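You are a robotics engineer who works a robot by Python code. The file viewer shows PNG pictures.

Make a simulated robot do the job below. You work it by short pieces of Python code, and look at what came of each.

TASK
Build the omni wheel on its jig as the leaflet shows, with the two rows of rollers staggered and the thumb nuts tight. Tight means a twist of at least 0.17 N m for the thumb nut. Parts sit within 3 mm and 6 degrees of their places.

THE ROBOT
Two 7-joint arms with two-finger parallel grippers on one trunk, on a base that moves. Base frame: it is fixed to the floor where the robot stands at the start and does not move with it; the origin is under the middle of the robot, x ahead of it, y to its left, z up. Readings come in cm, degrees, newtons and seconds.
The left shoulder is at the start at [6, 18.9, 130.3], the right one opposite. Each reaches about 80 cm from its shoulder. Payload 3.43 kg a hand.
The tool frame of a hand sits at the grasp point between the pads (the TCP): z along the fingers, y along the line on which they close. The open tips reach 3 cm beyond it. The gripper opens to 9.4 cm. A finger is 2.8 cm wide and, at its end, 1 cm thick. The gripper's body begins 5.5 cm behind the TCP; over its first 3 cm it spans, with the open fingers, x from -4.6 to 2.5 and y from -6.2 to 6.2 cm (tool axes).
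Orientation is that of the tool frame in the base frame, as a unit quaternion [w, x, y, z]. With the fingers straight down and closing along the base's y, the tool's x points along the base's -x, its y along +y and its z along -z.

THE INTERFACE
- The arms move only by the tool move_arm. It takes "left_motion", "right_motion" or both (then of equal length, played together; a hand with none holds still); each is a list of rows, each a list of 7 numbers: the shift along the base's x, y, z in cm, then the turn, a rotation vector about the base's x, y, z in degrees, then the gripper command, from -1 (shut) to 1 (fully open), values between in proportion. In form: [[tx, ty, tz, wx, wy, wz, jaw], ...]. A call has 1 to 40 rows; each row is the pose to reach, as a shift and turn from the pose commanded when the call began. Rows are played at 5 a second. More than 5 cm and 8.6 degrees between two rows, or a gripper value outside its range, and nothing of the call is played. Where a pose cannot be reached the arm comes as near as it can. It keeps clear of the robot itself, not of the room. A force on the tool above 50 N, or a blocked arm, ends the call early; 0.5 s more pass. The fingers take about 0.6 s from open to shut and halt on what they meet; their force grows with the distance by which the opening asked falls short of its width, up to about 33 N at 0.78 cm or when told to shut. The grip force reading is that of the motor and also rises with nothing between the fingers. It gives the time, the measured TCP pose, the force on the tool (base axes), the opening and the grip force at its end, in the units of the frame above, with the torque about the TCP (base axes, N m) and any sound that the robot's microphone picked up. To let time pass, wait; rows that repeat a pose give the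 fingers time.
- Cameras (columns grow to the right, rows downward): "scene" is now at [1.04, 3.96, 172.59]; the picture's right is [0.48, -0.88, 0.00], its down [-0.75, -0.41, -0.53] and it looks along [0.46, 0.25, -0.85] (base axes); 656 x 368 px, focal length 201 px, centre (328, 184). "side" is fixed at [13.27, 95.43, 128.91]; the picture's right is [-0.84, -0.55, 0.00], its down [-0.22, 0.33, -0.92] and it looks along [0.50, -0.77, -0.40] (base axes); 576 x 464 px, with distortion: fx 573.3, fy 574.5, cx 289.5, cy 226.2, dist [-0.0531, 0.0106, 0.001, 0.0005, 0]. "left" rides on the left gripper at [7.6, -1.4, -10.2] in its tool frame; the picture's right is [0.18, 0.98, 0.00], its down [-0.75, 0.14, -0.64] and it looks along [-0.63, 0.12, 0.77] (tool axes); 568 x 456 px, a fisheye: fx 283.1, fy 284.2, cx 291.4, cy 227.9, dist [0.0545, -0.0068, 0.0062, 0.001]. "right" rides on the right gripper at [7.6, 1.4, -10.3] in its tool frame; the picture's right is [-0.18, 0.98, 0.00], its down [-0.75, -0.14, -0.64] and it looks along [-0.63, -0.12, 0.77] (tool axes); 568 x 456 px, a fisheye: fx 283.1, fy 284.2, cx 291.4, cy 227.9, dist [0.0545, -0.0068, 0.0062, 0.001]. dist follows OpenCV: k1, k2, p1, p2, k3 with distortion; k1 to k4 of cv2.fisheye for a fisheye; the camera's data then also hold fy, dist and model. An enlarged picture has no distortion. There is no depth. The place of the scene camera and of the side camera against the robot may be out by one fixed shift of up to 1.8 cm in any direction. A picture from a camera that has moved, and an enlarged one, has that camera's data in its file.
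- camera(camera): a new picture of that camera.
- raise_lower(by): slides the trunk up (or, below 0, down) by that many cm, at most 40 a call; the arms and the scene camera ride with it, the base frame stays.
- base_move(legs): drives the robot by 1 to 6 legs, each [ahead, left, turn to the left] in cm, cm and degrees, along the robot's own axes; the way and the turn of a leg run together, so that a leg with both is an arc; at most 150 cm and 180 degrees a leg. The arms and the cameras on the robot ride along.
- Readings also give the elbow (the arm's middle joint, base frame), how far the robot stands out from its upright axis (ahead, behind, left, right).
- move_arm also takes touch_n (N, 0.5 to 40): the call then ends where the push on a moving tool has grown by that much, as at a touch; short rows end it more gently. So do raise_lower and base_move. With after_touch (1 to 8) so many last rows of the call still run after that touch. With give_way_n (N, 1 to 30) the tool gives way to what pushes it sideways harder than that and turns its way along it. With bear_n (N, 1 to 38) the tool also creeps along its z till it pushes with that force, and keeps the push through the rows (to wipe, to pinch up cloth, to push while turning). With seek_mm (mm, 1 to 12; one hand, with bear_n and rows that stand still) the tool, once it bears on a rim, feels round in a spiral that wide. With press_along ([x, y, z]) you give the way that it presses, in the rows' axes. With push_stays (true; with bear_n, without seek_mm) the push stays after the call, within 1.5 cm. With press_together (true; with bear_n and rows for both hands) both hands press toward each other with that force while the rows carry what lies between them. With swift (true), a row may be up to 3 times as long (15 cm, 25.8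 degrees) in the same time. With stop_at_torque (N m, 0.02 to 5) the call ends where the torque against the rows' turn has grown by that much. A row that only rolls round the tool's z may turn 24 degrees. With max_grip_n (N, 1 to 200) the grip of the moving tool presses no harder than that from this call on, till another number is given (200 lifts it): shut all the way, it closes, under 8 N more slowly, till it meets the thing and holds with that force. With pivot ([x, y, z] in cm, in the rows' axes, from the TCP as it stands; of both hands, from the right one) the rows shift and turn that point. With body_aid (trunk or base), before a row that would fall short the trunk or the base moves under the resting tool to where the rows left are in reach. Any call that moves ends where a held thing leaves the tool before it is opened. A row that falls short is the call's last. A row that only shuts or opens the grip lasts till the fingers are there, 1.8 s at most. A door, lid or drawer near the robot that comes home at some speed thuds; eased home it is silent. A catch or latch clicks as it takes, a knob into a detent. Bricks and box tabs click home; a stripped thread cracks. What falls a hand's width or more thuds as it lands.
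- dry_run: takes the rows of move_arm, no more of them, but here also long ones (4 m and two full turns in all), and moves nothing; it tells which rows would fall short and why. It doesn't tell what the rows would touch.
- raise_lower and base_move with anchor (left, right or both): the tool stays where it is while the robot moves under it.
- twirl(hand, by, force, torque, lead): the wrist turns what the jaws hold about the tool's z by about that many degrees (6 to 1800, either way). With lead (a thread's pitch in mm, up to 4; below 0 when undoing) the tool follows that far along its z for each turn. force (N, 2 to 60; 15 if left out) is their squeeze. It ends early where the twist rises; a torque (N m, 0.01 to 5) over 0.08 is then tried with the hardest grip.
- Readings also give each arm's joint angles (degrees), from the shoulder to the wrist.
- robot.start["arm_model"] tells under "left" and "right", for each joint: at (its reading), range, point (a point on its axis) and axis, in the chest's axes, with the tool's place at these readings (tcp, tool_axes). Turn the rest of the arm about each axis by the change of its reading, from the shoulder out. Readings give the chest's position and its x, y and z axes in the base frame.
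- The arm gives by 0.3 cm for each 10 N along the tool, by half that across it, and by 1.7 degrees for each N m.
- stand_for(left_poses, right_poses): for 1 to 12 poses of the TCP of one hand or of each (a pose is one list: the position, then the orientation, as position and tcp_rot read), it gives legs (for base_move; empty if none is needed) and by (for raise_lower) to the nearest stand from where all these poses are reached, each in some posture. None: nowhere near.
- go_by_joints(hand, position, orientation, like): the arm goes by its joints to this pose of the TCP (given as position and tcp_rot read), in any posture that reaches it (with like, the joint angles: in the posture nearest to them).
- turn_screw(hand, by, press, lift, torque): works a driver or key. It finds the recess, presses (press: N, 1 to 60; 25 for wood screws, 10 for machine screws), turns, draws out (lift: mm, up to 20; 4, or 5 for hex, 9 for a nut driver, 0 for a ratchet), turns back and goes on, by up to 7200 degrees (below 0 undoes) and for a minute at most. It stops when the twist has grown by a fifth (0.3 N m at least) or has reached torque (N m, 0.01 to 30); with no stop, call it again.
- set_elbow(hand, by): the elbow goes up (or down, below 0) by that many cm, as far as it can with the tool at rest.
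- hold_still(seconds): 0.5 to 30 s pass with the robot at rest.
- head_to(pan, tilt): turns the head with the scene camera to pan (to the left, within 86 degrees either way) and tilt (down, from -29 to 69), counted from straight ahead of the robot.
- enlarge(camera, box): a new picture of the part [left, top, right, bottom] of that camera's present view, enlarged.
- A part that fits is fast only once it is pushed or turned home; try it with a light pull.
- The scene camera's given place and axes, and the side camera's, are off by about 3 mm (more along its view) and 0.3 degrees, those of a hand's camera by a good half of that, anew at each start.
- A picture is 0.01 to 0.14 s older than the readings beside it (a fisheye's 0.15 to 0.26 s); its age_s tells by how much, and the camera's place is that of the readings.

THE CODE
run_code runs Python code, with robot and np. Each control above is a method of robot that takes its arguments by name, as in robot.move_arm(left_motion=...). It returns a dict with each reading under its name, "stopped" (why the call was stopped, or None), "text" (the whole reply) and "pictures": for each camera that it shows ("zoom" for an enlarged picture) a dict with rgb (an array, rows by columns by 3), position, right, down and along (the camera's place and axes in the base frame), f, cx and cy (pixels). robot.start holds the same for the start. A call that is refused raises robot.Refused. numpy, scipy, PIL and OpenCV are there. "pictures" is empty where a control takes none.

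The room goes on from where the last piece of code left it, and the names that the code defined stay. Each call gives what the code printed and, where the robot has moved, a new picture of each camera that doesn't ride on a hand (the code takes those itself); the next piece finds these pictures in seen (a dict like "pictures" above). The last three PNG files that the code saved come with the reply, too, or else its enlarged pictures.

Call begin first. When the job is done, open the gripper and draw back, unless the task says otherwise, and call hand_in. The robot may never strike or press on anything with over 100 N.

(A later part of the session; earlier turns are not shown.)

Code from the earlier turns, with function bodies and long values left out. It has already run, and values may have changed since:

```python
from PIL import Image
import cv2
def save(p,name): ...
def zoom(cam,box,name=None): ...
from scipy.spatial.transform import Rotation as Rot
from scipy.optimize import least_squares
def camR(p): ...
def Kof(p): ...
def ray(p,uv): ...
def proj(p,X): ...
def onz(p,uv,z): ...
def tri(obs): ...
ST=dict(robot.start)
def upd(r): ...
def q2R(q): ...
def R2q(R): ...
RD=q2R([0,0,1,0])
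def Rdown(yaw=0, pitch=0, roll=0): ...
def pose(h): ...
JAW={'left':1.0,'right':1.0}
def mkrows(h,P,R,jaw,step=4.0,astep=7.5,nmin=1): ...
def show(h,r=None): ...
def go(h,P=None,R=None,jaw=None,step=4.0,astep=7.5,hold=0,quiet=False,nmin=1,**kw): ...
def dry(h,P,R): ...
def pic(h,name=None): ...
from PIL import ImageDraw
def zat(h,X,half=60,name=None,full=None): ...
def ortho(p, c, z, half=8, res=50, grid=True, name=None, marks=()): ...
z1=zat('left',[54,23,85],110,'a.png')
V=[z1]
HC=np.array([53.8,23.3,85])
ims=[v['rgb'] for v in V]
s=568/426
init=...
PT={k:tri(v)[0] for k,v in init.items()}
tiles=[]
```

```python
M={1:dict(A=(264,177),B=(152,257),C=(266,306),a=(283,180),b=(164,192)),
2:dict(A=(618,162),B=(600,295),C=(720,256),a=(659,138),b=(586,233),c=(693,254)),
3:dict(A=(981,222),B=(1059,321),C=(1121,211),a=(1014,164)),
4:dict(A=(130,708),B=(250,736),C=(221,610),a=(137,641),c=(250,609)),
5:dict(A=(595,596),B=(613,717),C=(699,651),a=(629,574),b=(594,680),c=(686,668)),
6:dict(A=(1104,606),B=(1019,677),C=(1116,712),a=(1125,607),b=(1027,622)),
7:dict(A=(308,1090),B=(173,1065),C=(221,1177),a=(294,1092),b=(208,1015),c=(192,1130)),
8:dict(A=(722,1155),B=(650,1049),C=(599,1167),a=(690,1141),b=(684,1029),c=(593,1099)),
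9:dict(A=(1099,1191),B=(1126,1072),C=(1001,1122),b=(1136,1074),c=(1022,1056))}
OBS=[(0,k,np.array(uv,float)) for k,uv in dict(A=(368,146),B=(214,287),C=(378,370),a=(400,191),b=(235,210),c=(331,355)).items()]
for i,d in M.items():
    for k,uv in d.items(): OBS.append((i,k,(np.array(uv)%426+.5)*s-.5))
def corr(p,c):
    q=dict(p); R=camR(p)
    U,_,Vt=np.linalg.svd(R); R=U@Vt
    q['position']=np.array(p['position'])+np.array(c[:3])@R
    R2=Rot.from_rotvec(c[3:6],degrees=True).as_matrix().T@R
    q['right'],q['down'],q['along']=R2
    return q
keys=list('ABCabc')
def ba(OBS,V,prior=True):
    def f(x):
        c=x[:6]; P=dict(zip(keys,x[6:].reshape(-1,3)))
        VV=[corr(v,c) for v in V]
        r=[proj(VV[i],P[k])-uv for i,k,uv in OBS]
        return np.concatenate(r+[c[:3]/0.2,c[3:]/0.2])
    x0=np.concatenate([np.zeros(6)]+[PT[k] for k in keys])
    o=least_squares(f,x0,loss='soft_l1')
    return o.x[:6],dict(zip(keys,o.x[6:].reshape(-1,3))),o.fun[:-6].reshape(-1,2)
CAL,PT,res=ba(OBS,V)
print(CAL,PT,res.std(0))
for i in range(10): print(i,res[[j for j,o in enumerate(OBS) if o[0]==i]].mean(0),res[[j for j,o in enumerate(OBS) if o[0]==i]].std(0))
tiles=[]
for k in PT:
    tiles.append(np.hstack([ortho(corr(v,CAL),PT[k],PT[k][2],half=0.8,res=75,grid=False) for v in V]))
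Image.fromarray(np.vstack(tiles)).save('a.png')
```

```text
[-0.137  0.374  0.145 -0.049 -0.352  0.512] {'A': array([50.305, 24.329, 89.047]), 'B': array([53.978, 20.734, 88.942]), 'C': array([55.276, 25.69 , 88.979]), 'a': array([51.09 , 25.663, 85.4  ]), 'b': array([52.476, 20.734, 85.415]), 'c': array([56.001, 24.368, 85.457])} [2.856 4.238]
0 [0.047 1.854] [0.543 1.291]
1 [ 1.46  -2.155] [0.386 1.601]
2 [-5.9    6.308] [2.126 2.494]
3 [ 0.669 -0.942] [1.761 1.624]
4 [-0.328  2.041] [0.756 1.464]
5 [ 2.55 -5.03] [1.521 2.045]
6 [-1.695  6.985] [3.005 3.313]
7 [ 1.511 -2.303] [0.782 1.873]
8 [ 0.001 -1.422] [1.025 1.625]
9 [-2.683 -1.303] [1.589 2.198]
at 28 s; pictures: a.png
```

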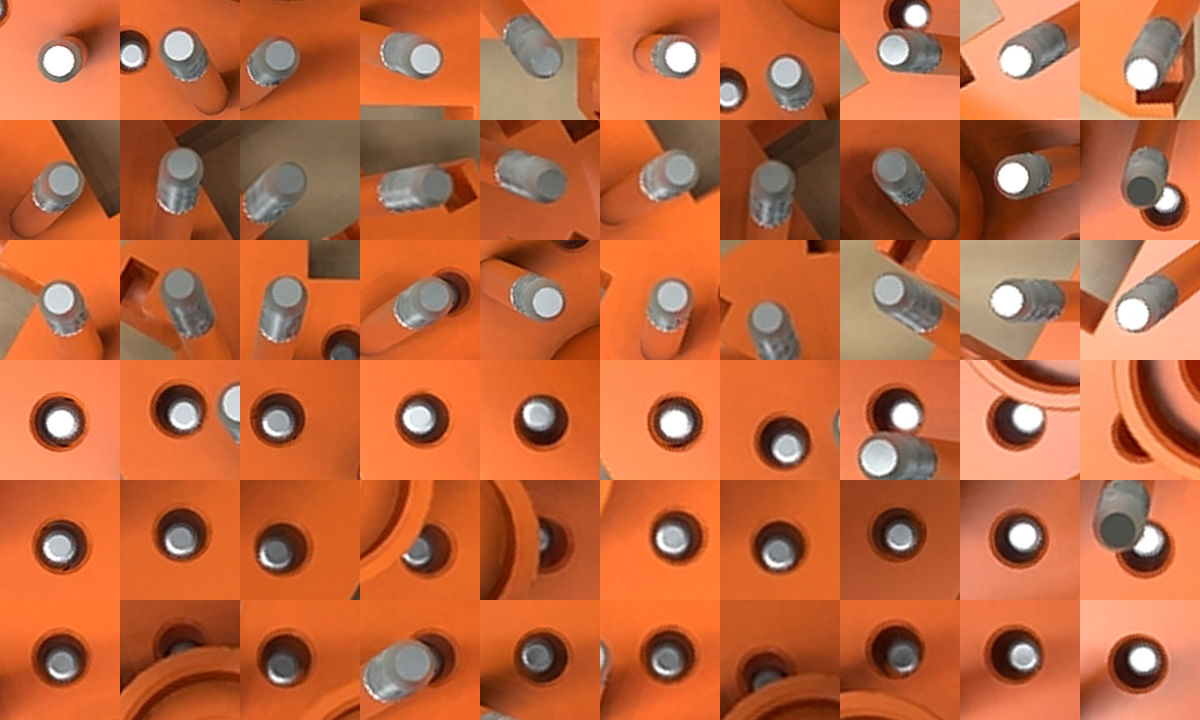

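```python
def still(t=0.5): return upd(robot.hold_still(seconds=t))
go('left',[HC[0],HC[1],96],Rdown(90),hold=0)
for i in range(5):
    still(0.5); show('left'); print(ST['chest position'])
V2=[]
for yaw,dx,dy,zz in [(90,0,0,96),(135,0,0,95),(45,2,2,97),(0,0,0,95),(0,3,0,101),(-45,0,0,95),(-90,0,2,98),(-130,0,0,96),(-170,-1,0,96)]:
    go('left',[HC[0]+dx,HC[1]+dy,zz],Rdown(yaw),hold=1,quiet=True); still(1.5); show('left')
    V2.append(zat('left',HC,110))
tiles=[]
for k in PT:
    tiles.append(np.hstack([ortho(corr(v,CAL),PT[k],PT[k][2],half=0.8,res=75,grid=False) for v in V2]))
Image.fromarray(np.vstack(tiles)).save('a.png')
```

```text
left p [53.8  23.29 95.99] ypr [89.84 -0.16  0.16] F [0.2, 1.3, 0.1] M [-0.02, 0.0, -0.01] gap 9.44 g 0.1 stop: None t 29.8
left p [53.8  23.3  95.99] ypr [90.   -0.08  0.24] F [1.4, 0.4, 0.3] M [-0.01, 0.01, 0.03] gap 9.44 g 0.0 stop: None t 30.3
[14.35, -0.04, 118.56]
left p [53.8  23.3  95.99] ypr [90.16 -0.08  0.24] F [-0.7, -0.5, -0.2] M [0.03, -0.02, 0.01] gap 9.44 g 0.1 stop: None t 30.8
[14.35, -0.04, 118.56]
left p [53.8  23.3  95.99] ypr [90.16 -0.08  0.24] F [0.2, -1.1, -0.2] M [0.01, 0.02, 0.0] gap 9.44 g 0.1 stop: None t 31.3
[14.35, -0.04, 118.56]
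left p [53.8  23.3  95.99] ypr [90.16 -0.08  0.24] F [0.0, -0.8, 0.5] M [-0.01, -0.01, -0.01] gap 9.44 g 0.0 stop: None t 31.8
[14.35, -0.04, 118.56]
left p [53.8  23.3  95.99] ypr [90.16 -0.08  0.24] F [-0.4, 0.3, -0.7] M [0.0, -0.01, 0.0] gap 9.44 g 0.0 stop: None t 32.3
[14.35, -0.04, 118.56]
left p [53.79 23.31 95.97] ypr [89.84 -0.08 -0.08] F [-0.3, -0.2, 0.0] M [0.03, 0.01, -0.01] gap 9.44 g 0.0 stop: None t 34.5
left p [53.83 23.3  95.07] ypr [134.87  -0.3   -0.12] F [-0.3, 0.2, 0.1] M [-0.03, 0.03, -0.01] gap 9.44 g 0.0 stop: None t 37.8
left p [55.87 25.35 96.93] ypr [45.03  0.53  0.22] F [0.4, -0.5, -0.6] M [0.04, -0.04, 0.02] gap 9.44 g 0.0 stop: None t 42.1
left p [53.87 23.37 94.97] ypr [ 0.    0.   -0.23] F [-0.5, 0.2, -0.2] M [0.01, -0.03, -0.02] gap 9.44 g 0.0 stop: None t 45.4
left p [ 56.71  23.31 100.97] ypr [ 0.    0.   -0.23] F [-0.7, -0.4, -0.7] M [-0.01, 0.01, 0.03] gap 9.44 g 0.1 stop: None t 47.7
left p [53.75 23.23 95.18] ypr [-45.03  -0.06   0.15] F [-0.6, 0.4, 0.0] M [0.02, -0.01, -0.01] gap 9.44 g 0.0 stop: None t 51.0
left p [53.72 25.3  97.86] ypr [-90.    -0.16   0.  ] F [0.2, -0.1, 0.4] M [0.01, 0.0, 0.02] gap 9.44 g 0.0 stop: None t 54.4
left p [54.06 23.41 96.09] ypr [-129.95   -0.15    0.06] F [-0.2, -0.4, -0.7] M [0.0, -0.01, -0.01] gap 9.44 g 0.0 stop: None t 57.4
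left p [52.54 23.11 95.81] ypr [-169.68    0.44   -1.  ] F [0.2, -0.3, -0.1] M [0.02, 0.02, -0.01] gap 9.44 g 0.1 stop: None t 61.2
at 61 s; pictures: scene, side, a.png
```

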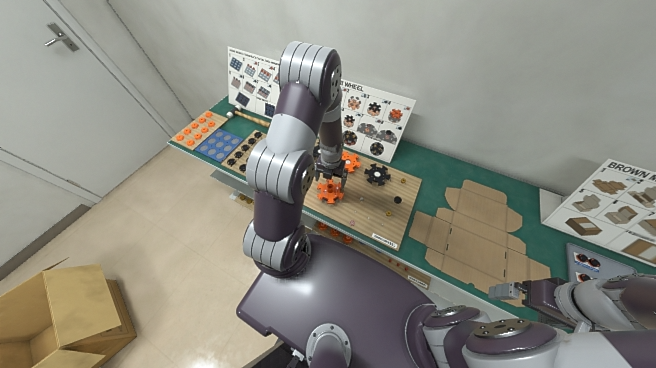

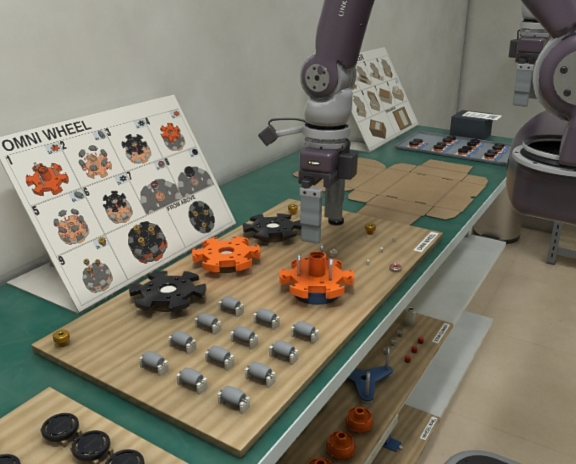

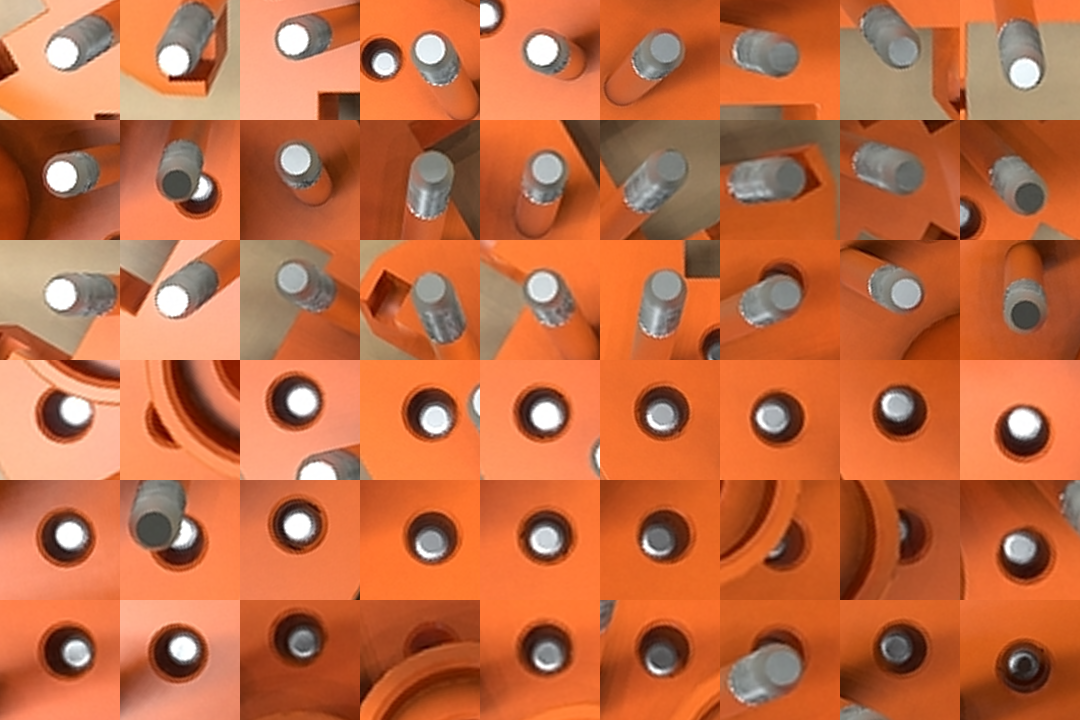

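```python
from scipy import ndimage as ndi
from scipy.optimize import minimize
def circ(p,c,z,r,search=0.35,res=60,sig=1.2,freeR=False,arc=None):
    half=r+search+0.25
    im=ortho(p,c,z,half=half,res=res,grid=False).astype(np.float32); n=im.shape[0]
    gx=np.stack([ndi.gaussian_filter(im[...,k],sig,order=(0,1)) for k in range(3)],-1)
    gy=np.stack([ndi.gaussian_filter(im[...,k],sig,order=(1,0)) for k in range(3)],-1)
    th=np.linspace(0,2*np.pi,72,endpoint=False) if arc is None else np.radians(np.linspace(arc[0],arc[1],60))
    ux,uy=-np.sin(th),-np.cos(th)
    def sc(cx,cy,rr):
        xs=(np.atleast_1d(cx)[:,None]+rr*res*ux).astype(np.float32); ys=(np.atleast_1d(cy)[:,None]+rr*res*uy).astype(np.float32)
        g=np.stack([ndi.map_coordinates(gx[...,k],[ys,xs],order=1)*ux+ndi.map_coordinates(gy[...,k],[ys,xs],order=1)*uy for k in range(3)],-1)
        return np.sqrt(np.linalg.norm(g,axis=-1)).mean(1)
    c0=half*res-.5
    g=np.arange(-search*res,search*res+1,1.0); A,B=np.meshgrid(g,g)
    S=sc(c0+A.ravel(),c0+B.ravel(),r); j=S.argmax()
    x0=[c0+A.ravel()[j],c0+B.ravel()[j]]+([r*res] if freeR else [])
    o=minimize(lambda x:-sc(x[0],x[1],x[2]/res if freeR else r)[0],x0,method='Nelder-Mead',options=dict(xatol=.02,fatol=1e-4,initial_simplex=np.vstack([x0,x0+np.eye(len(x0))*.7])))
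    X=np.array([c[0]-(o.x[1]-c0)/res,c[1]-(o.x[0]-c0)/res,z])
    return (X,o.x[2]/res,-o.fun) if freeR else (X,-o.fun)
VA=V+V2
OBS=[];tiles=[]
for k in keys:
    row=[]
    for i,v in enumerate(VA):
        vc=corr(v,CAL)
        if k in 'ABC': X,sco=circ(vc,PT[k],PT[k][2],0.2)
        else: X,sco=circ(vc,PT[k],85.75,0.315)
        t=ortho(vc,X,X[2],half=0.5,res=64,grid=False).copy(); cv2.circle(t,(32,32),1,(0,255,0),-1); row.append(t)
        OBS.append((i,k,proj(vc,X),sco))
    tiles.append(np.hstack(row))
Image.fromarray(np.vstack(tiles)).save('a.png')
for k in keys: print(k,[round(o[3],1) for o in OBS if o[1]==k])
```

```text
A [np.float64(8.6), np.float64(8.1), np.float64(5.2), np.float64(7.1), np.float64(3.6), np.float64(8.6), np.float64(7.5), np.float64(7.8), np.float64(7.7), np.float64(8.2), np.float64(7.4), np.float64(8.4), np.float64(8.5), np.float64(8.3), np.float64(8.6), np.float64(5.0), np.float64(3.7), np.float64(4.3), np.float64(8.0)]
B [np.float64(5.5), np.float64(5.0), np.float64(2.9), np.float64(3.8), np.float64(3.6), np.float64(4.8), np.float64(4.1), np.float64(4.3), np.float64(9.1), np.float64(5.4), np.float64(8.8), np.float64(5.1), np.float64(8.1), np.float64(4.3), np.float64(6.8), np.float64(3.8), np.float64(3.5), np.float64(3.4), np.float64(5.1)]
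C [np.float64(7.6), np.float64(4.5), np.float64(5.3), np.float64(4.2), np.float64(7.1), np.float64(6.5), np.float64(5.0), np.float64(6.1), np.float64(8.1), np.float64(7.4), np.float64(7.8), np.float64(7.5), np.float64(6.1), np.float64(4.9), np.float64(7.6), np.float64(5.1), np.float64(4.2), np.float64(6.6), np.float64(5.2)]
a [np.float64(5.4), np.float64(5.5), np.float64(5.2), np.float64(6.0), np.float64(5.9), np.float64(5.3), np.float64(5.6), np.float64(5.4), np.float64(5.2), np.float64(4.2), np.float64(5.3), np.float64(3.7), np.float64(5.7), np.float64(6.0), np.float64(5.4), np.float64(5.4), np.float64(5.9), np.float64(5.7), np.float64(6.2)]
b [np.float64(5.1), np.float64(5.7), np.float64(5.4), np.float64(4.5), np.float64(2.9), np.float64(5.7), np.float64(5.7), np.float64(4.1), np.float64(5.4), np.float64(4.7), np.float64(5.6), np.float64(4.2), np.float64(4.8), np.float64(6.1), np.float64(5.2), np.float64(5.6), np.float64(3.4), np.float64(2.9), np.float64(5.4)]
c [np.float64(5.2), np.float64(2.6), np.float64(5.2), np.float64(3.8), np.float64(4.8), np.float64(5.3), np.float64(3.1), np.float64(4.8), np.float64(5.1), np.float64(5.3), np.float64(5.2), np.float64(5.3), np.float64(4.4), np.float64(2.4), np.float64(5.5), np.float64(5.4), np.float64(4.4), np.float64(4.6), np.float64(3.8)]
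at 61 s; pictures: a.png
```

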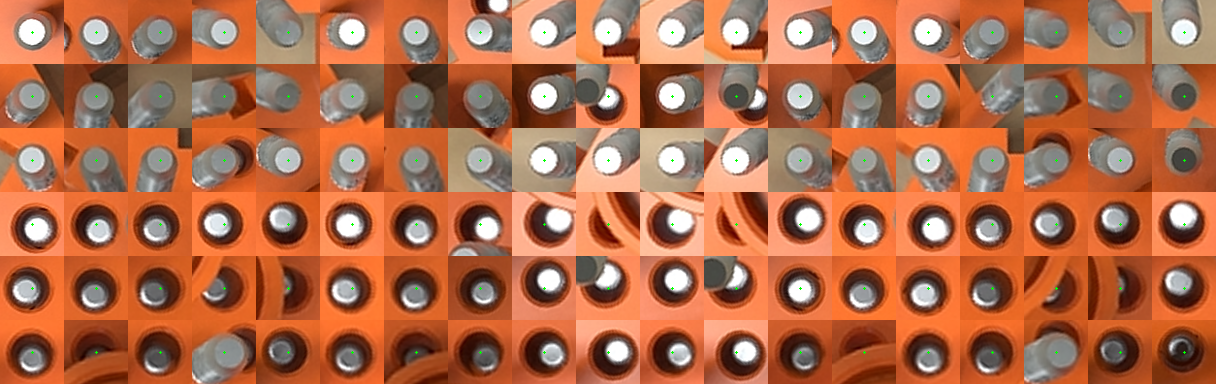

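```python
bad={('B',9),('B',15),('a',8),('a',9),('a',10),('a',11),('a',7),('b',3),('b',4),('b',9),('b',11),('b',16),('b',17),('c',1),('c',3),('c',6),('c',13),('c',16)}
OB=[(i,k,uv) for i,k,uv,_ in OBS if (k,i) not in bad]
nV=len(VA)
def ba2(sp,sr):
    def f(x):
        c=x[:6]; P=dict(zip(keys,x[6:24].reshape(-1,3))); D=x[24:].reshape(-1,6)
        VV=[corr(v,c+D[i]) for i,v in enumerate(VA)]
        r=[(proj(VV[i],P[k])-uv)/0.4 for i,k,uv in OB]
        return np.concatenate(r+[c[:3]/0.2,c[3:]/0.2,(D[:,:3]/sp).ravel(),(D[:,3:]/sr).ravel()])
    x0=np.concatenate([CAL]+[PT[k] for k in keys]+[np.zeros(6*nV)])
    o=least_squares(f,x0,loss='soft_l1',max_nfev=30)
    return o.x[:6],dict(zip(keys,o.x[6:24].reshape(-1,3))),o.x[24:].reshape(-1,6),o.fun[:2*len(OB)].reshape(-1,2)*.4
c2,P2,D,res=ba2(0.06,0.2)
print(c2,P2,res.std(0))
for i,v in enumerate(VA):
    # apparent shift of the hub in world
    X=np.mean([P2[k] for k in 'ABC'],0); uv=proj(corr(v,c2+D[i]),X)
    print(i,v['tp'],(v['tR']*RD.inv()).as_euler('ZYX',degrees=True).round(1),D[i],'shift',(onz(corr(v,c2),uv,X[2])-X)[:2], 'cam in tool',v['tR'].inv().apply(v['position']-v['tp']))
```

```text
[-0.217  0.078  0.093 -0.232  0.072  0.096] {'A': array([50.288, 24.281, 88.636]), 'B': array([54.042, 20.634, 88.655]), 'C': array([55.327, 25.709, 88.647]), 'a': array([51.065, 25.648, 84.939]), 'b': array([52.479, 20.623, 84.941]), 'c': array([56.134, 24.363, 84.912])} [0.674 0.379]
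0 [57.94 25.   96.83] [0.  0.1 0.2] [-0.016  0.148  0.173  0.081  0.104 -0.103] shift [-0.191 -0.031] cam in tool [  7.59   -1.369 -10.24 ]
1 [53.76 23.28 96.07] [-0.1 -0.  -0.2] [-0.031 -0.039 -0.034  0.001  0.029 -0.011] shift [0.047 0.032] cam in tool [  7.527  -1.346 -10.165]
2 [54.   23.43 96.23] [-44.9   0.2  -0.1] [-0.301  0.089  0.034 -0.377  0.502 -0.647] shift [-0.077  0.306] cam in tool [  7.973  -1.419 -10.118]
3 [53.75 23.31 95.9 ] [-90.2  -0.   -0.2] [-0.012 -0.004  0.     0.015  0.478 -0.841] shift [-0.053 -0.016] cam in tool [  7.616  -1.53  -10.176]
4 [53.77 23.28 95.93] [-130.1   -0.1   -0. ] [ 0.014  0.02  -0.033 -0.005  0.023 -0.02 ] shift [-0.01   0.021] cam in tool [  7.583  -1.507 -10.152]
5 [ 55.71  21.21 101.05] [-59.5  -0.2   0.4] [ 0.037 -0.017  0.005  0.011 -0.45   1.166] shift [-0.066 -0.09 ] cam in tool [  7.593  -1.371 -10.264]
6 [ 51.91  23.32 100.06] [-0.1  0.2 -0. ] [ 0.037  0.111  0.005 -0.272 -1.297  2.37 ] shift [-0.271  0.119] cam in tool [  7.568  -1.375 -10.14 ]
7 [53.74 23.31 95.99] [45.   0.1  0.1] [ 0.001 -0.052 -0.07   0.007 -0.194  0.397] shift [0.023 0.072] cam in tool [  7.585  -1.405 -10.126]
8 [53.73 23.44 95.91] [89.8 -0.4 -0.2] [ 0.001 -0.005  0.047  0.169 -0.238  0.457] shift [-0.044  0.04 ] cam in tool [  7.704  -1.365 -10.289]
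9 [53.87 23.05 96.07] [135.1   0.3   0. ] [-0.071 -0.076  0.057  0.143 -0.227  0.705] shift [-0.144 -0.007] cam in tool [  7.508  -1.436 -10.297]
10 [53.79 23.31 95.97] [89.8 -0.1 -0.1] [ 0.012  0.076 -0.005 -0.051  0.029 -0.162] shift [ 0.026 -0.091] cam in tool [  7.512  -1.376 -10.169]
11 [53.83 23.3  95.07] [134.9  -0.3  -0.1] [-0.003 -0.021  0.058  0.027  0.136  0.031] shift [0.009 0.042] cam in tool [  7.495  -1.539 -10.246]
12 [55.87 25.35 96.93] [45.   0.5  0.2] [ 0.08  -0.059 -0.041  0.003  0.109  0.08 ] shift [ 0.144 -0.009] cam in tool [  7.435  -1.386 -10.217]
13 [53.87 23.37 94.97] [ 0.   0.  -0.2] [ 0.068 -0.01  -0.009 -0.089  0.122  0.072] shift [ 0.004 -0.113] cam in tool [  7.75   -1.461 -10.154]
14 [ 56.71  23.31 100.97] [ 0.   0.  -0.2] [-0.001  0.037  0.035  0.019  0.132 -0.044] shift [-0.034 -0.043] cam in tool [  7.69   -1.321 -10.305]
15 [53.75 23.23 95.18] [-45.   -0.1   0.1] [-0.032 -0.032 -0.053 -0.064 -0.032 -0.005] shift [0.047 0.019] cam in tool [  7.668  -1.335 -10.182]
16 [53.72 25.3  97.86] [-90.   -0.2   0. ] [-0.013 -0.016  0.035 -0.098 -0.013 -0.077] shift [0.017 0.038] cam in tool [  7.721  -1.36  -10.292]
17 [54.06 23.41 96.09] [-129.9   -0.2    0.1] [-0.042  0.088 -0.03  -0.015 -0.052 -0.127] shift [0.107 0.043] cam in tool [  7.625  -1.585 -10.072]
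18 [52.54 23.11 95.81] [-169.7    0.4   -1. ] [ 0.055 -0.052 -0.094  0.093 -0.039 -0.058] shift [-0.123 -0.007] cam in tool [  7.492  -1.542 -10.238]
at 61 s; pictures: none, as the robot has not moved
```

```python
CMD={h:list(pose(h)) for h in('left','right')}
KN={'left':1,'right':1}
def resync(h):
    CMD[h]=list(pose(h)); KN[h]=1
def fuse(h,nmax=12):
    p,R=pose(h); KN[h]=min(KN[h]+1,nmax); g=1/KN[h]
    CMD[h][0]=CMD[h][0]+g*(p-CMD[h][0])
    CMD[h][1]=Rot.from_rotvec(g*(R*CMD[h][1].inv()).as_rotvec())*CMD[h][1]
def mkrows(h,P,R,jaw,step=4.0,astep=7.5,nmin=1):
    p0,r0=CMD[h]
    d=np.array(P,float)-p0 if P is not None else np.zeros(3)
    w=(R*r0.inv()).as_rotvec(degrees=True) if R is not None else np.zeros(3)
    n=max(nmin,int(np.ceil(np.linalg.norm(d)/step)),int(np.ceil(np.linalg.norm(w)/astep)))
    return [[*(d*(i/n)),*(w*(i/n)),jaw] for i in range(1,n+1)]
def go(h,P=None,R=None,jaw=None,step=4.0,astep=7.5,hold=0,quiet=False,nmin=1,**kw):
    if jaw is None: jaw=JAW[h]
    JAW[h]=jaw
    rows=mkrows(h,P,R,jaw,step,astep,nmin)
    rows+= [rows[-1]]*hold
    rows=[[float(x) for x in r] for r in rows]
    r=upd(robot.move_arm(**{h+'_motion':rows},**kw))
    l=np.array(rows[-1]); CMD[h]=[CMD[h][0]+l[:3],Rot.from_rotvec(l[3:6],degrees=True)*CMD[h][1]]
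    short='out of reach' in r['text']
    if short: print([x for x in r['text'].split('\n') if 'out of reach' in x])
    if r['stopped'] or short or 'bear_n' in kw or 'give_way_n' in kw: resync(h)
    snd=[x for x in r['text'].split('\n') if 'sound' in x.lower() or 'heard' in x.lower() or 'click' in x.lower() or 'thud' in x.lower()]
    if snd: print(snd)
    if not quiet or r['stopped']: show(h)
    return r
V3=[]
rng=np.random.default_rng(0)
for yaw in [-130,-100,-70,-40,-10,20,50,80,110,140,95,5,-55,-115,-25,35]:
    d=rng.uniform(-1.5,1.5,2); zz=rng.uniform(94,99)
    go('left',[HC[0]+d[0],HC[1]+d[1],zz],Rdown(yaw),hold=1,quiet=True); still(1.0)
    v=zat('left',HC,110); v['cp'],v['cR']=CMD['left']; V3.append(v)
    print(yaw,v['tp']-v['cp'],(v['cR'].inv()*v['tR']).as_rotvec(degrees=True),v['cR'].inv().apply(v['position']-v['cp']),(v['cR'].inv()*Rot.from_matrix(camR(v).T)).as_rotvec(degrees=True))
```

```text
-130 [ 0.039 -0.169  0.025] [0.208 0.097 0.098] [  7.584  -1.339 -10.205] [-33.028 -27.743  76.041]
-100 [-0.04   0.14   0.106] [-0.     0.     0.139] [  7.744  -1.345 -10.276] [-33.224 -27.619  76.102]
-70 [ 0.18  -0.028 -0.048] [-0.028  0.16   0.05 ] [  7.66   -1.394 -10.352] [-33.121 -27.495  76.078]
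-40 [0.045 0.012 0.106] [0.147 0.068 0.24 ] [  7.573  -1.313 -10.336] [-33.037 -27.719  76.081]
-10 [ 0.098 -0.151 -0.028] [ 0.02   0.228 -0.016] [  7.571  -1.305 -10.252] [-33.161 -27.399  75.924]
20 [ 0.033 -0.01   0.023] [-0.246  0.073  0.077] [  7.677  -1.366 -10.223] [-33.303 -27.406  76.147]
50 [ 0.051 -0.048  0.058] [ 0.007  0.256 -0.055] [  7.426  -1.415 -10.118] [-33.282 -27.361  75.911]
80 [ 0.047  0.008 -0.066] [-0.235  0.102 -0.022] [  7.431  -1.348 -10.234] [-33.369 -27.372  76.022]
110 [ 0.044 -0.051  0.024] [-0.     0.     0.209] [  7.475  -1.53  -10.104] [-33.281 -27.58   75.985]
140 [0.117 0.013 0.108] [-0.039 -0.108  0.133] [  7.632  -1.526 -10.278] [-33.497 -27.785  76.182]
95 [-0.015  0.063 -0.035] [-0.239 -0.092  0.056] [  7.523  -1.465 -10.205] [-33.553 -27.455  76.131]
5 [-0.034  0.074  0.069] [-0.119  0.109  0.071] [  7.662  -1.363 -10.229] [-33.165 -27.441  76.078]
-55 [0.042 0.192 0.08 ] [ 0.159  0.305 -0.128] [  7.702  -1.355 -10.25 ] [-33.016 -27.476  75.722]
-115 [ 0.007 -0.085  0.011] [ 0.123 -0.193  0.066] [  7.584  -1.377 -10.231] [-33.139 -27.65   75.926]
-25 [0.117 0.046 0.012] [ 0.311 -0.186 -0.042] [  7.684  -1.204 -10.332] [-33.257 -27.856  75.852]
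35 [ 0.059 -0.041  0.094] [-0.103  0.328  0.196] [  7.55   -1.332 -10.294] [-33.125 -27.392  76.139]
at 106 s; pictures: scene, side, 157_zoom.png, 161_zoom.png, 165_zoom.png
```

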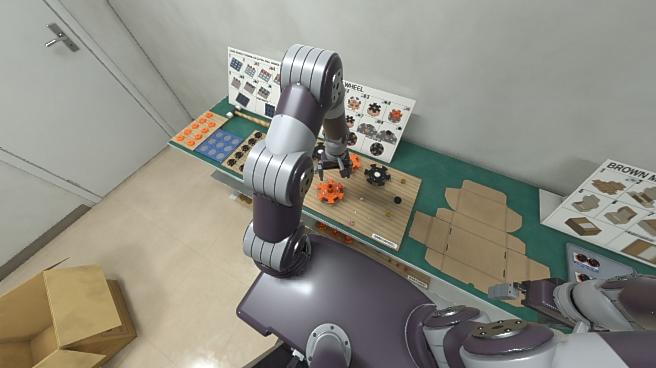

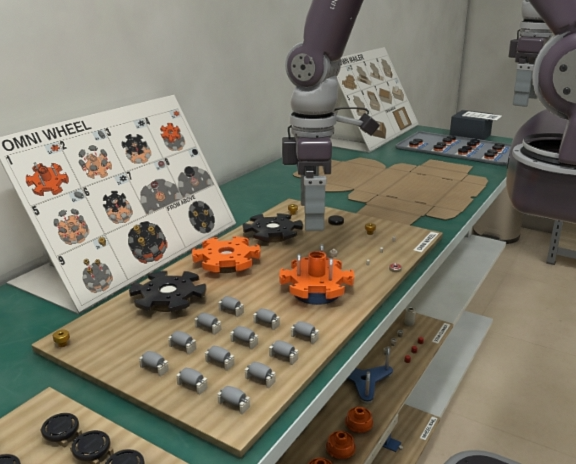

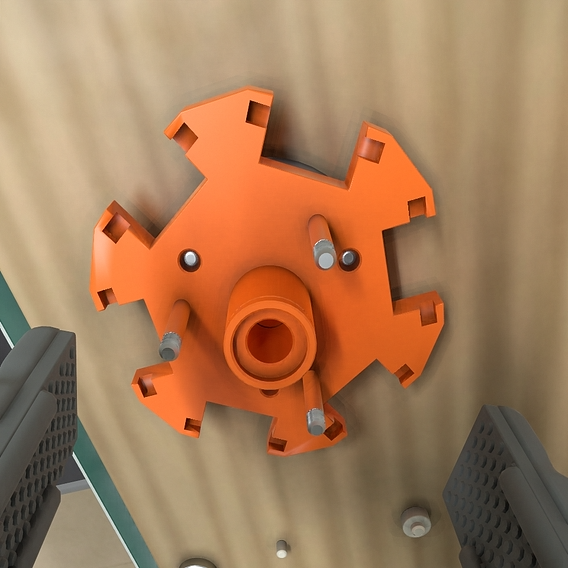

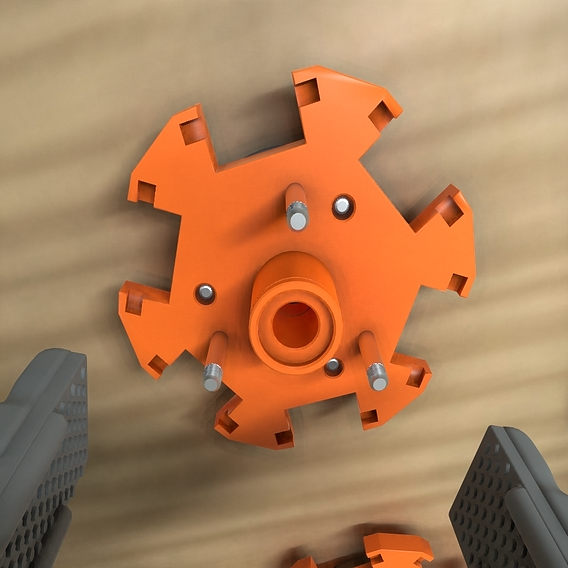

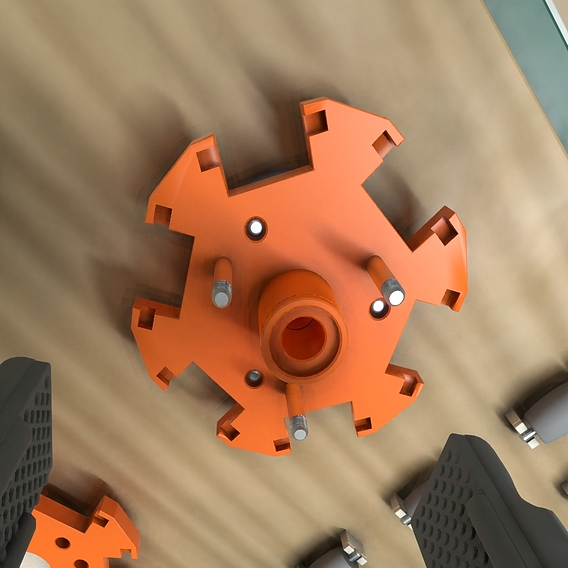

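```python
CAL=c2; PT=P2
def hidden(v,X,k):
    # is X hidden by boss or a stud?
    o=np.array(v['position']); C=np.mean([PT[j] for j in 'ABC'],0)
    ts=np.linspace(0.02,1,200)[:,None]; Q=X+ts*(o-X); Q=Q[Q[:,2]<88.8]
    if len(Q)==0: return False
    if (np.linalg.norm(Q[:,:2]-C[:2],axis=1)<1.35+0.35).any(): return True
    for j in 'ABC':
        if j!=k and (np.linalg.norm(Q[:,:2]-PT[j][:2],axis=1)<0.3+0.33).any(): return True
    return False
OB3=[];tiles=[]
for k in keys:
    row=[]
    for i,v in enumerate(V3):
        vc=corr(v,CAL)
        X,sco=circ(vc,PT[k],PT[k][2],0.2 if k in 'ABC' else 0.33,search=0.22)
        t=ortho(vc,X,X[2],half=0.5,res=76,grid=False).copy(); hd=hidden(vc,PT[k],k) if k in 'abc' else False
        cv2.circle(t,(38,38),1,(0,0,255) if hd else (0,255,0),-1); row.append(t)
        if not hd: OB3.append((i,k,proj(vc,X)))
    tiles.append(np.hstack(row))
Image.fromarray(np.vstack(tiles)).save('a.png')
T0p=np.array([7.6,-1.38,-10.25]);T0r=Rot.from_rotvec([-33.22,-27.53,76.02],degrees=True)
def camfrom(v,p,R,T):
    q=dict(v); q['position']=p+R.apply(T[:3]); q['right'],q['down'],q['along']=(R*Rot.from_rotvec(T[3:6],degrees=True)).as_matrix().T
    return q
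TN=np.concatenate([T0p,T0r.as_rotvec(degrees=True)])
def toolfromcam(v):
    R=Rot.from_matrix(camR(v).T)*T0r.inv(); return np.array(v['position'])-R.apply(T0p),R
def fit(getpose,sp=None,sr=None):
    n=len(V3)
    def f(x):
        T=x[:6]; P=dict(zip(keys,x[6:24].reshape(-1,3))); D=x[24:].reshape(-1,6) if sp else np.zeros((n,6))
        VV=[]
        for i,v in enumerate(V3):
            p,R=getpose(v); VV.append(camfrom(v,p+D[i,:3],Rot.from_rotvec(D[i,3:],degrees=True)*R,T))
        r=[(proj(VV[i],P[k])-uv)/0.4 for i,k,uv in OB3]
        return np.concatenate(r+[(T-TN)/0.2]+([(D[:,:3]/sp).ravel(),(D[:,3:]/sr).ravel()] if sp else []))
    x0=np.concatenate([TN]+[PT[k] for k in keys]+([np.zeros(6*n)] if sp else []))
    o=least_squares(f,x0,loss='huber',f_scale=3,max_nfev=30)
    return o.x[:6],dict(zip(keys,o.x[6:24].reshape(-1,3))),o.x[24:].reshape(-1,6),o.fun[:2*len(OB3)].reshape(-1,2)*.4
def avgp(*ps): return np.mean([p[0] for p in ps],0),Rot.concatenate([p[1] for p in ps]).mean()
for nm,g in [('cmd',lambda v:(v['cp'],v['cR'])),('tcp',lambda v:(v['tp'],v['tR'])),('cam',toolfromcam),('avg',lambda v:avgp((v['cp'],v['cR']),(v['tp'],v['tR']),toolfromcam(v)))]:
    T,P,_,res=fit(g); print(nm,res.std(0),T-TN,P['A'],P['a'])
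```

```text
cmd [1.288 1.045] [-0.326 -0.214 -0.     0.12   0.238  0.108] [50.31  24.205 88.585] [51.068 25.58  84.762]
tcp [1.905 1.654] [ 0.466 -0.366 -0.441 -1.066 -0.846 -0.433] [50.161 24.208 88.553] [50.986 25.607 84.765]
cam [1.355 1.514] [ 0.028 -0.254 -0.595 -0.618 -0.422 -0.333] [50.256 24.27  89.218] [51.05  25.644 85.62 ]
avg [0.965 0.885] [ 0.065 -0.281 -0.205 -0.572 -0.389 -0.282] [50.246 24.228 88.659] [51.038 25.605 84.946]
at 106 s; pictures: a.png
```

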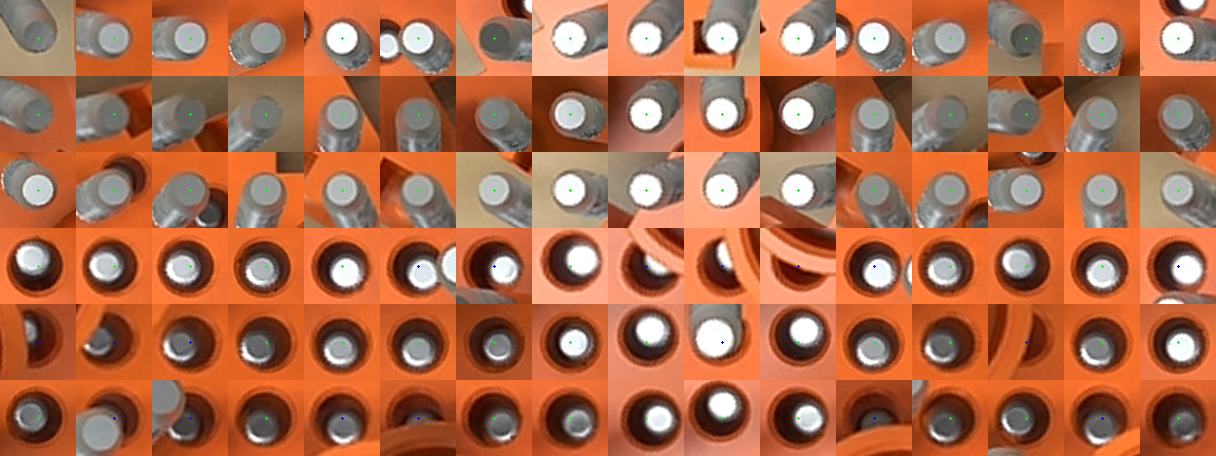

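```python
n0=len(V3)
for yaw,pi,ro,back in [(0,20,0,11),(0,-15,0,10),(0,0,22,10),(0,0,-22,10),(60,15,15,10),(-60,15,-15,10),(-60,-15,15,10),(0,0,0,8.5),(0,0,0,19),(-90,20,0,16)]:
    R=Rdown(yaw,pi,ro); P=np.array([53.2,23.5,85])-R.apply([0,0,back])
    P[2]=max(P[2],93.5+ (2 if ro else 0))
    go('left',P,R,hold=1,quiet=True); still(1.0)
    v=zat('left',HC,110); v['cp'],v['cR']=CMD['left']; V3.append(v)
    print(yaw,v['tp']-v['cp'],(v['cR'].inv()*v['tR']).as_rotvec(degrees=True))
go('left',[53.2,23.5,98],Rdown(0),hold=1)
tiles=[]
for k in keys:
    row=[]
    for i,v in enumerate(V3):
        if i<n0: continue
        vc=corr(v,CAL)
        X,sco=circ(vc,PT[k],PT[k][2],0.2 if k in 'ABC' else 0.33,search=0.25)
        t=ortho(vc,X,X[2],half=0.5,res=76,grid=False).copy(); hd=hidden(vc,PT[k],k) if k in 'abc' else False
        cv2.circle(t,(38,38),1,(0,0,255) if hd else (0,255,0),-1); row.append(t)
        if not hd: OB3.append((i,k,proj(vc,X)))
    tiles.append(np.hstack(row))
Image.fromarray(np.vstack(tiles)).save('a.png')
gavg=lambda v:avgp((v['cp'],v['cR']),(v['tp'],v['tR']),toolfromcam(v))
T,P,D,res=fit(gavg,0.035,0.08); print(res.std(0),T-TN,P,D.std(0))
```

```text
0 [ 0.092 -0.07   0.123] [0.02  0.19  0.113]
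["left hand out of reach, approached as far as the arm can: row 2 (row 2: the arm can't take that pose from this posture; short by 0.4 cm and 2.0 degrees)"]
0 [ 0.   -0.01  0.02] [0. 0. 0.]
0 [ 0.03   0.066 -0.08 ] [ 0.099 -0.112 -0.022]
0 [-0.12   0.224 -0.06 ] [ 0.013 -0.247 -0.069]
60 [ 0.009 -0.041 -0.12 ] [ 0.137 -0.271 -0.015]
-60 [ 0.059  0.061 -0.17 ] [ 0.095  0.116 -0.066]
-60 [-0.019  0.039 -0.07 ] [ 0.029 -0.112  0.211]
0 [ 0.01  0.06 -0.06] [0.115 0.    0.   ]
0 [ 0.07 -0.14  0.03] [0.115 0.    0.   ]
-90 [ 0.02   0.108 -0.125] [ 0.132 -0.044 -0.188]
left p [53.39 23.55 97.95] ypr [ 0.11 -0.    0.11] F [0.3, -0.4, -0.4] M [-0.02, 0.0, 0.0] gap 9.44 g 0.0 stop: None t 140.1
[0.38  0.313] [-0.244 -0.177 -0.071 -0.05  -0.087  0.048] {'A': array([50.319, 24.217, 88.799]), 'B': array([54.052, 20.578, 88.8  ]), 'C': array([55.336, 25.629, 88.793]), 'a': array([51.082, 25.572, 85.019]), 'b': array([52.485, 20.556, 85.045]), 'c': array([56.131, 24.284, 85.016])} [0.031 0.023 0.028 0.042 0.039 0.026]
at 140 s; pictures: scene, side, a.png
```

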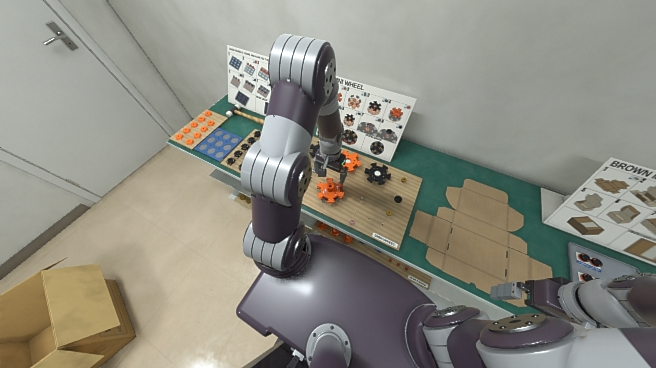

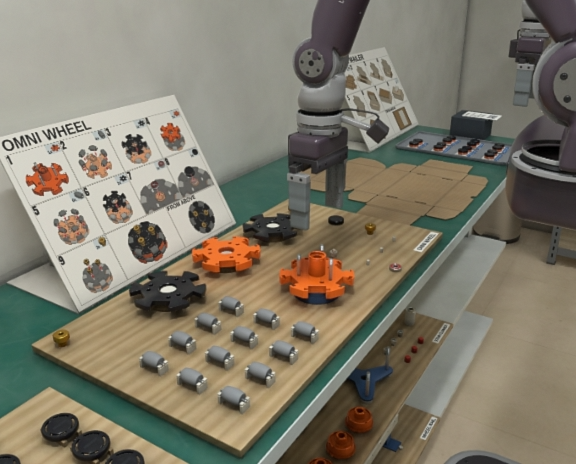

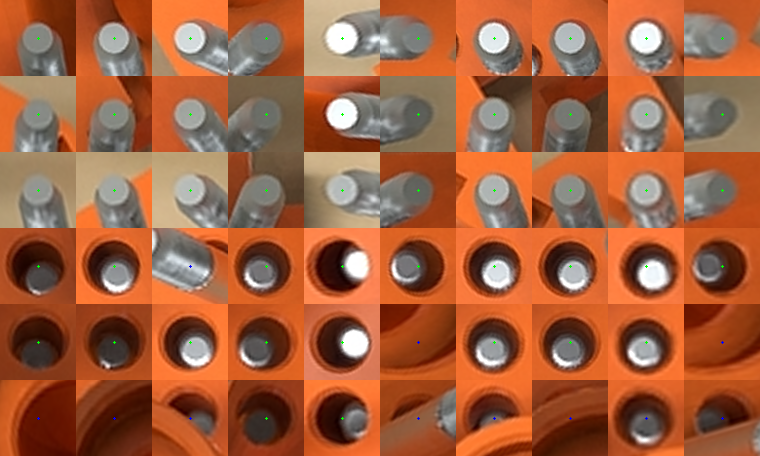

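```python
TL=T.copy(); PT=P
HUB=np.mean([PT[k] for k in 'ABC'],0); print(HUB,[ (np.degrees(np.arctan2(*(PT[k]-HUB)[1::-1])).round(2),np.linalg.norm((PT[k]-HUB)[:2]).round(3)) for k in keys])
VH=[]
for i,v in enumerate(V3):
    p,R=gavg(v); VH.append(camfrom(v,p+D[i,:3],Rot.from_rotvec(D[i,3:],degrees=True)*R,TL))
def multi(VV,c,z,half,res,name=None,marks=()):
    im=np.median([ortho(v,c,z,half,res,grid=False) for v in VV],0).astype(np.uint8)
    I=Image.fromarray(im);d=ImageDraw.Draw(I)
    for k in range(int(np.ceil(c[0]-half)),int(c[0]+half)+1):
        y=(c[0]+half-k)*res; d.line([(0,y),(8,y)],fill=(0,0,255)); d.text((10,y-5),str(k),fill=(0,0,255))
    for k in range(int(np.ceil(c[1]-half)),int(c[1]+half)+1):
        x=(c[1]+half-k)*res; d.line([(x,0),(x,8)],fill=(0,0,255)); d.text((x-5,10),str(k),fill=(0,0,255))
    for m in marks:
        x=(c[1]+half-m[1])*res-.5;y=(c[0]+half-m[0])*res-.5
        d.line([(x-5,y),(x+5,y)],fill=(0,255,0));d.line([(x,y-5),(x,y+5)],fill=(0,255,0))
    if name: I.save(name)
    return np.array(I)
multi(VH[:16],HUB,85.07,7,70,'a.png')
def look(h,X,half=110,name=None,wait=0.8):
    if wait: still(wait)
    fuse(h)
    v=zat(h,X,half); v['cp'],v['cR']=CMD[h]
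    p,R=gavg(v); q=camfrom(v,p,R,TL); q['P'],q['R']=p,R
    if name: save(q,name)
    return q
go('left',[56,40,94],Rdown(0),hold=1)
w1=look('left',[52,40,82],110,'b.png')
go('left',[53,40,94],Rdown(90),hold=1)
w2=look('left',[52,40,82],110,'c.png')
```

```text
[53.236 23.475 88.798] [(np.float64(165.72), np.float64(3.01)), (np.float64(-74.26), np.float64(3.009)), (np.float64(45.72), np.float64(3.009)), (np.float64(135.76), np.float64(3.006)), (np.float64(-104.43), np.float64(3.014)), (np.float64(15.62), np.float64(3.006))]
left p [56.1  40.08 93.74] ypr [-0.23 -0.   -0.11] F [-1.1, -0.3, -0.8] M [0.02, 0.02, 0.01] gap 9.44 g 0.0 stop: None t 141.8
left p [52.95 40.05 94.07] ypr [90.16 -0.08  0.08] F [0.0, 0.2, -0.1] M [0.0, 0.0, 0.01] gap 9.44 g 0.0 stop: None t 145.5
at 146 s; pictures: scene, side, a.png, b.png, c.png
```

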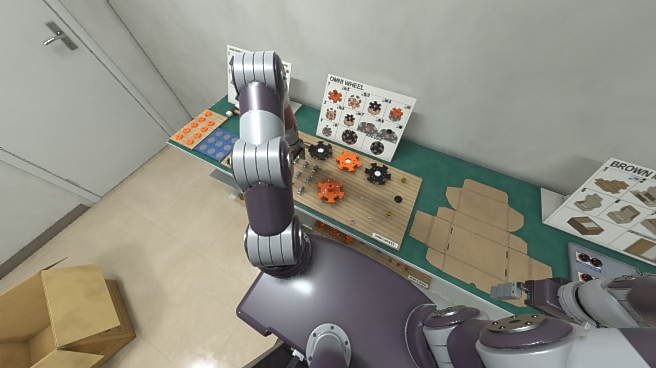

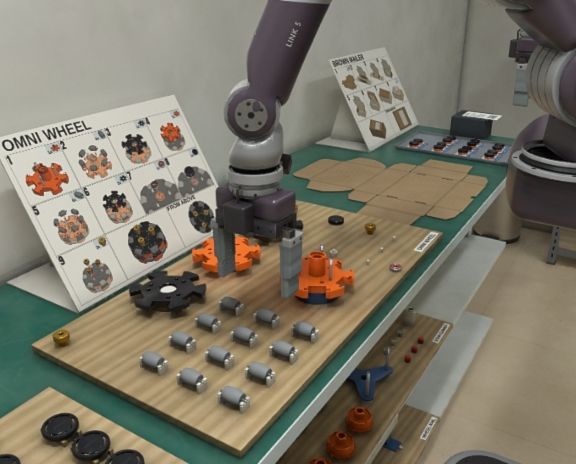

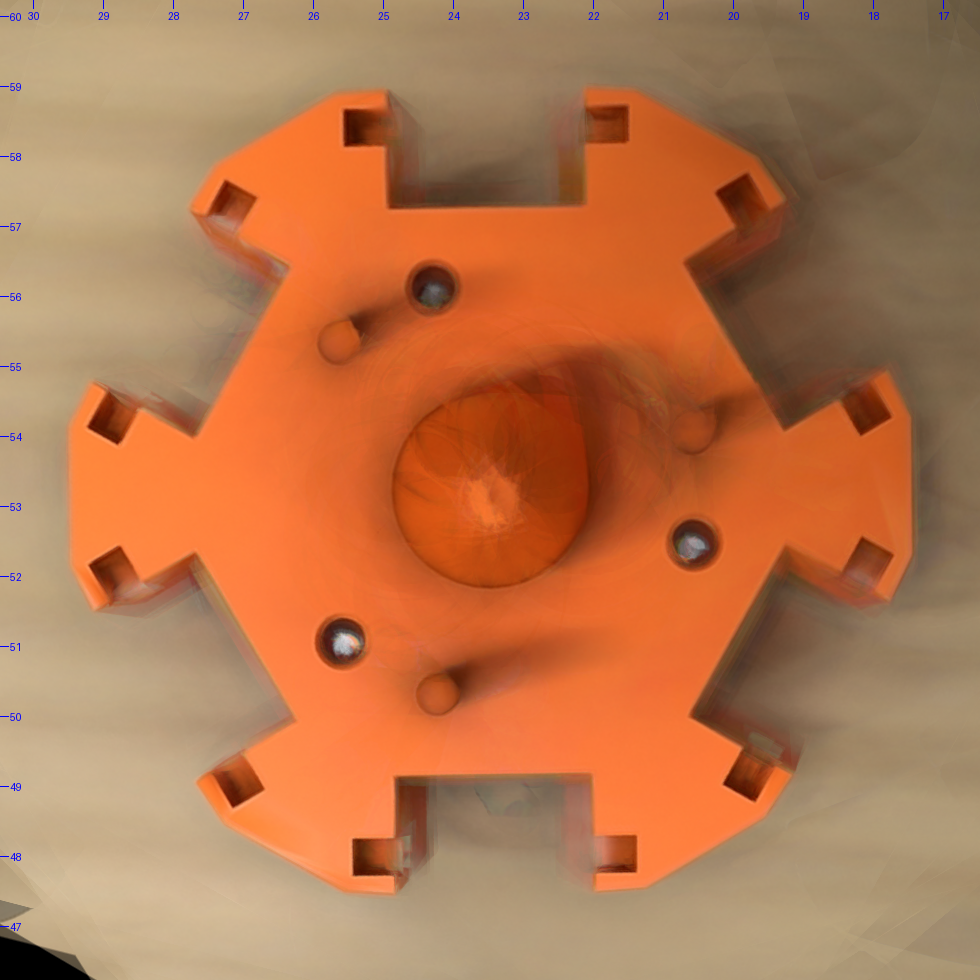

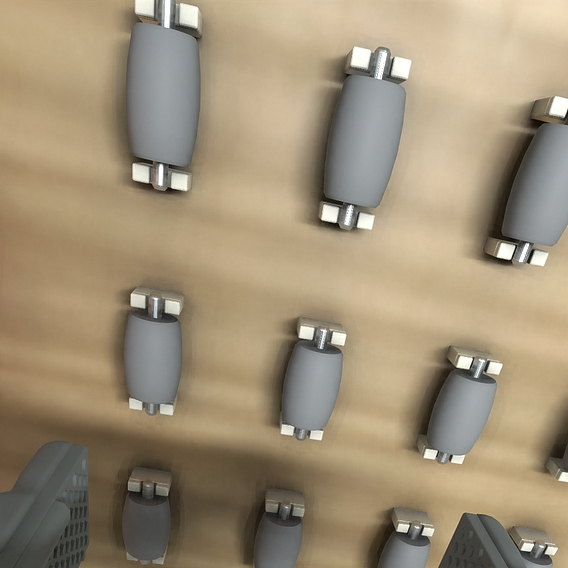

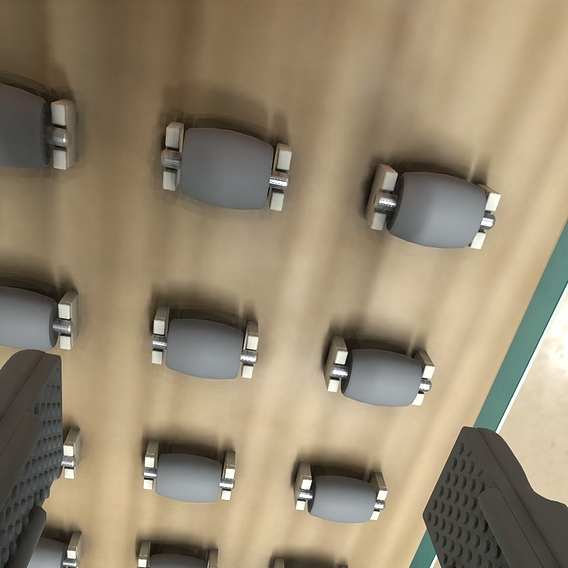

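```python
go('left',[45,50,103],Rdown(-57+0),jaw=-0.4,hold=3)
still(0.5)
p=pose('left')[0]
a=zat('side',p,45)
go('left',[45,50,103],Rdown(33),jaw=-0.4,hold=1); still(0.5)
b=zat('side',p,45)
Image.fromarray(np.hstack([a['rgb'],b['rgb']])).save('a.png')
pic('left','left.png')
c=zat('side',[48,53,82],28,'c.png')
```

```text
left p [ 45.07  50.1  103.1 ] ypr [-56.97  -0.26  -0.25] F [-0.3, 0.6, 0.1] M [0.04, 0.02, 0.01] gap 2.83 g 0.1 stop: None t 151.6
left p [ 45.    49.97 103.03] ypr [33.24  0.04  0.25] F [-0.7, -0.9, 0.4] M [-0.01, -0.01, -0.01] gap 2.83 g 0.1 stop: None t 155.2
at 156 s; pictures: scene, side, a.png, left.png, c.png
```

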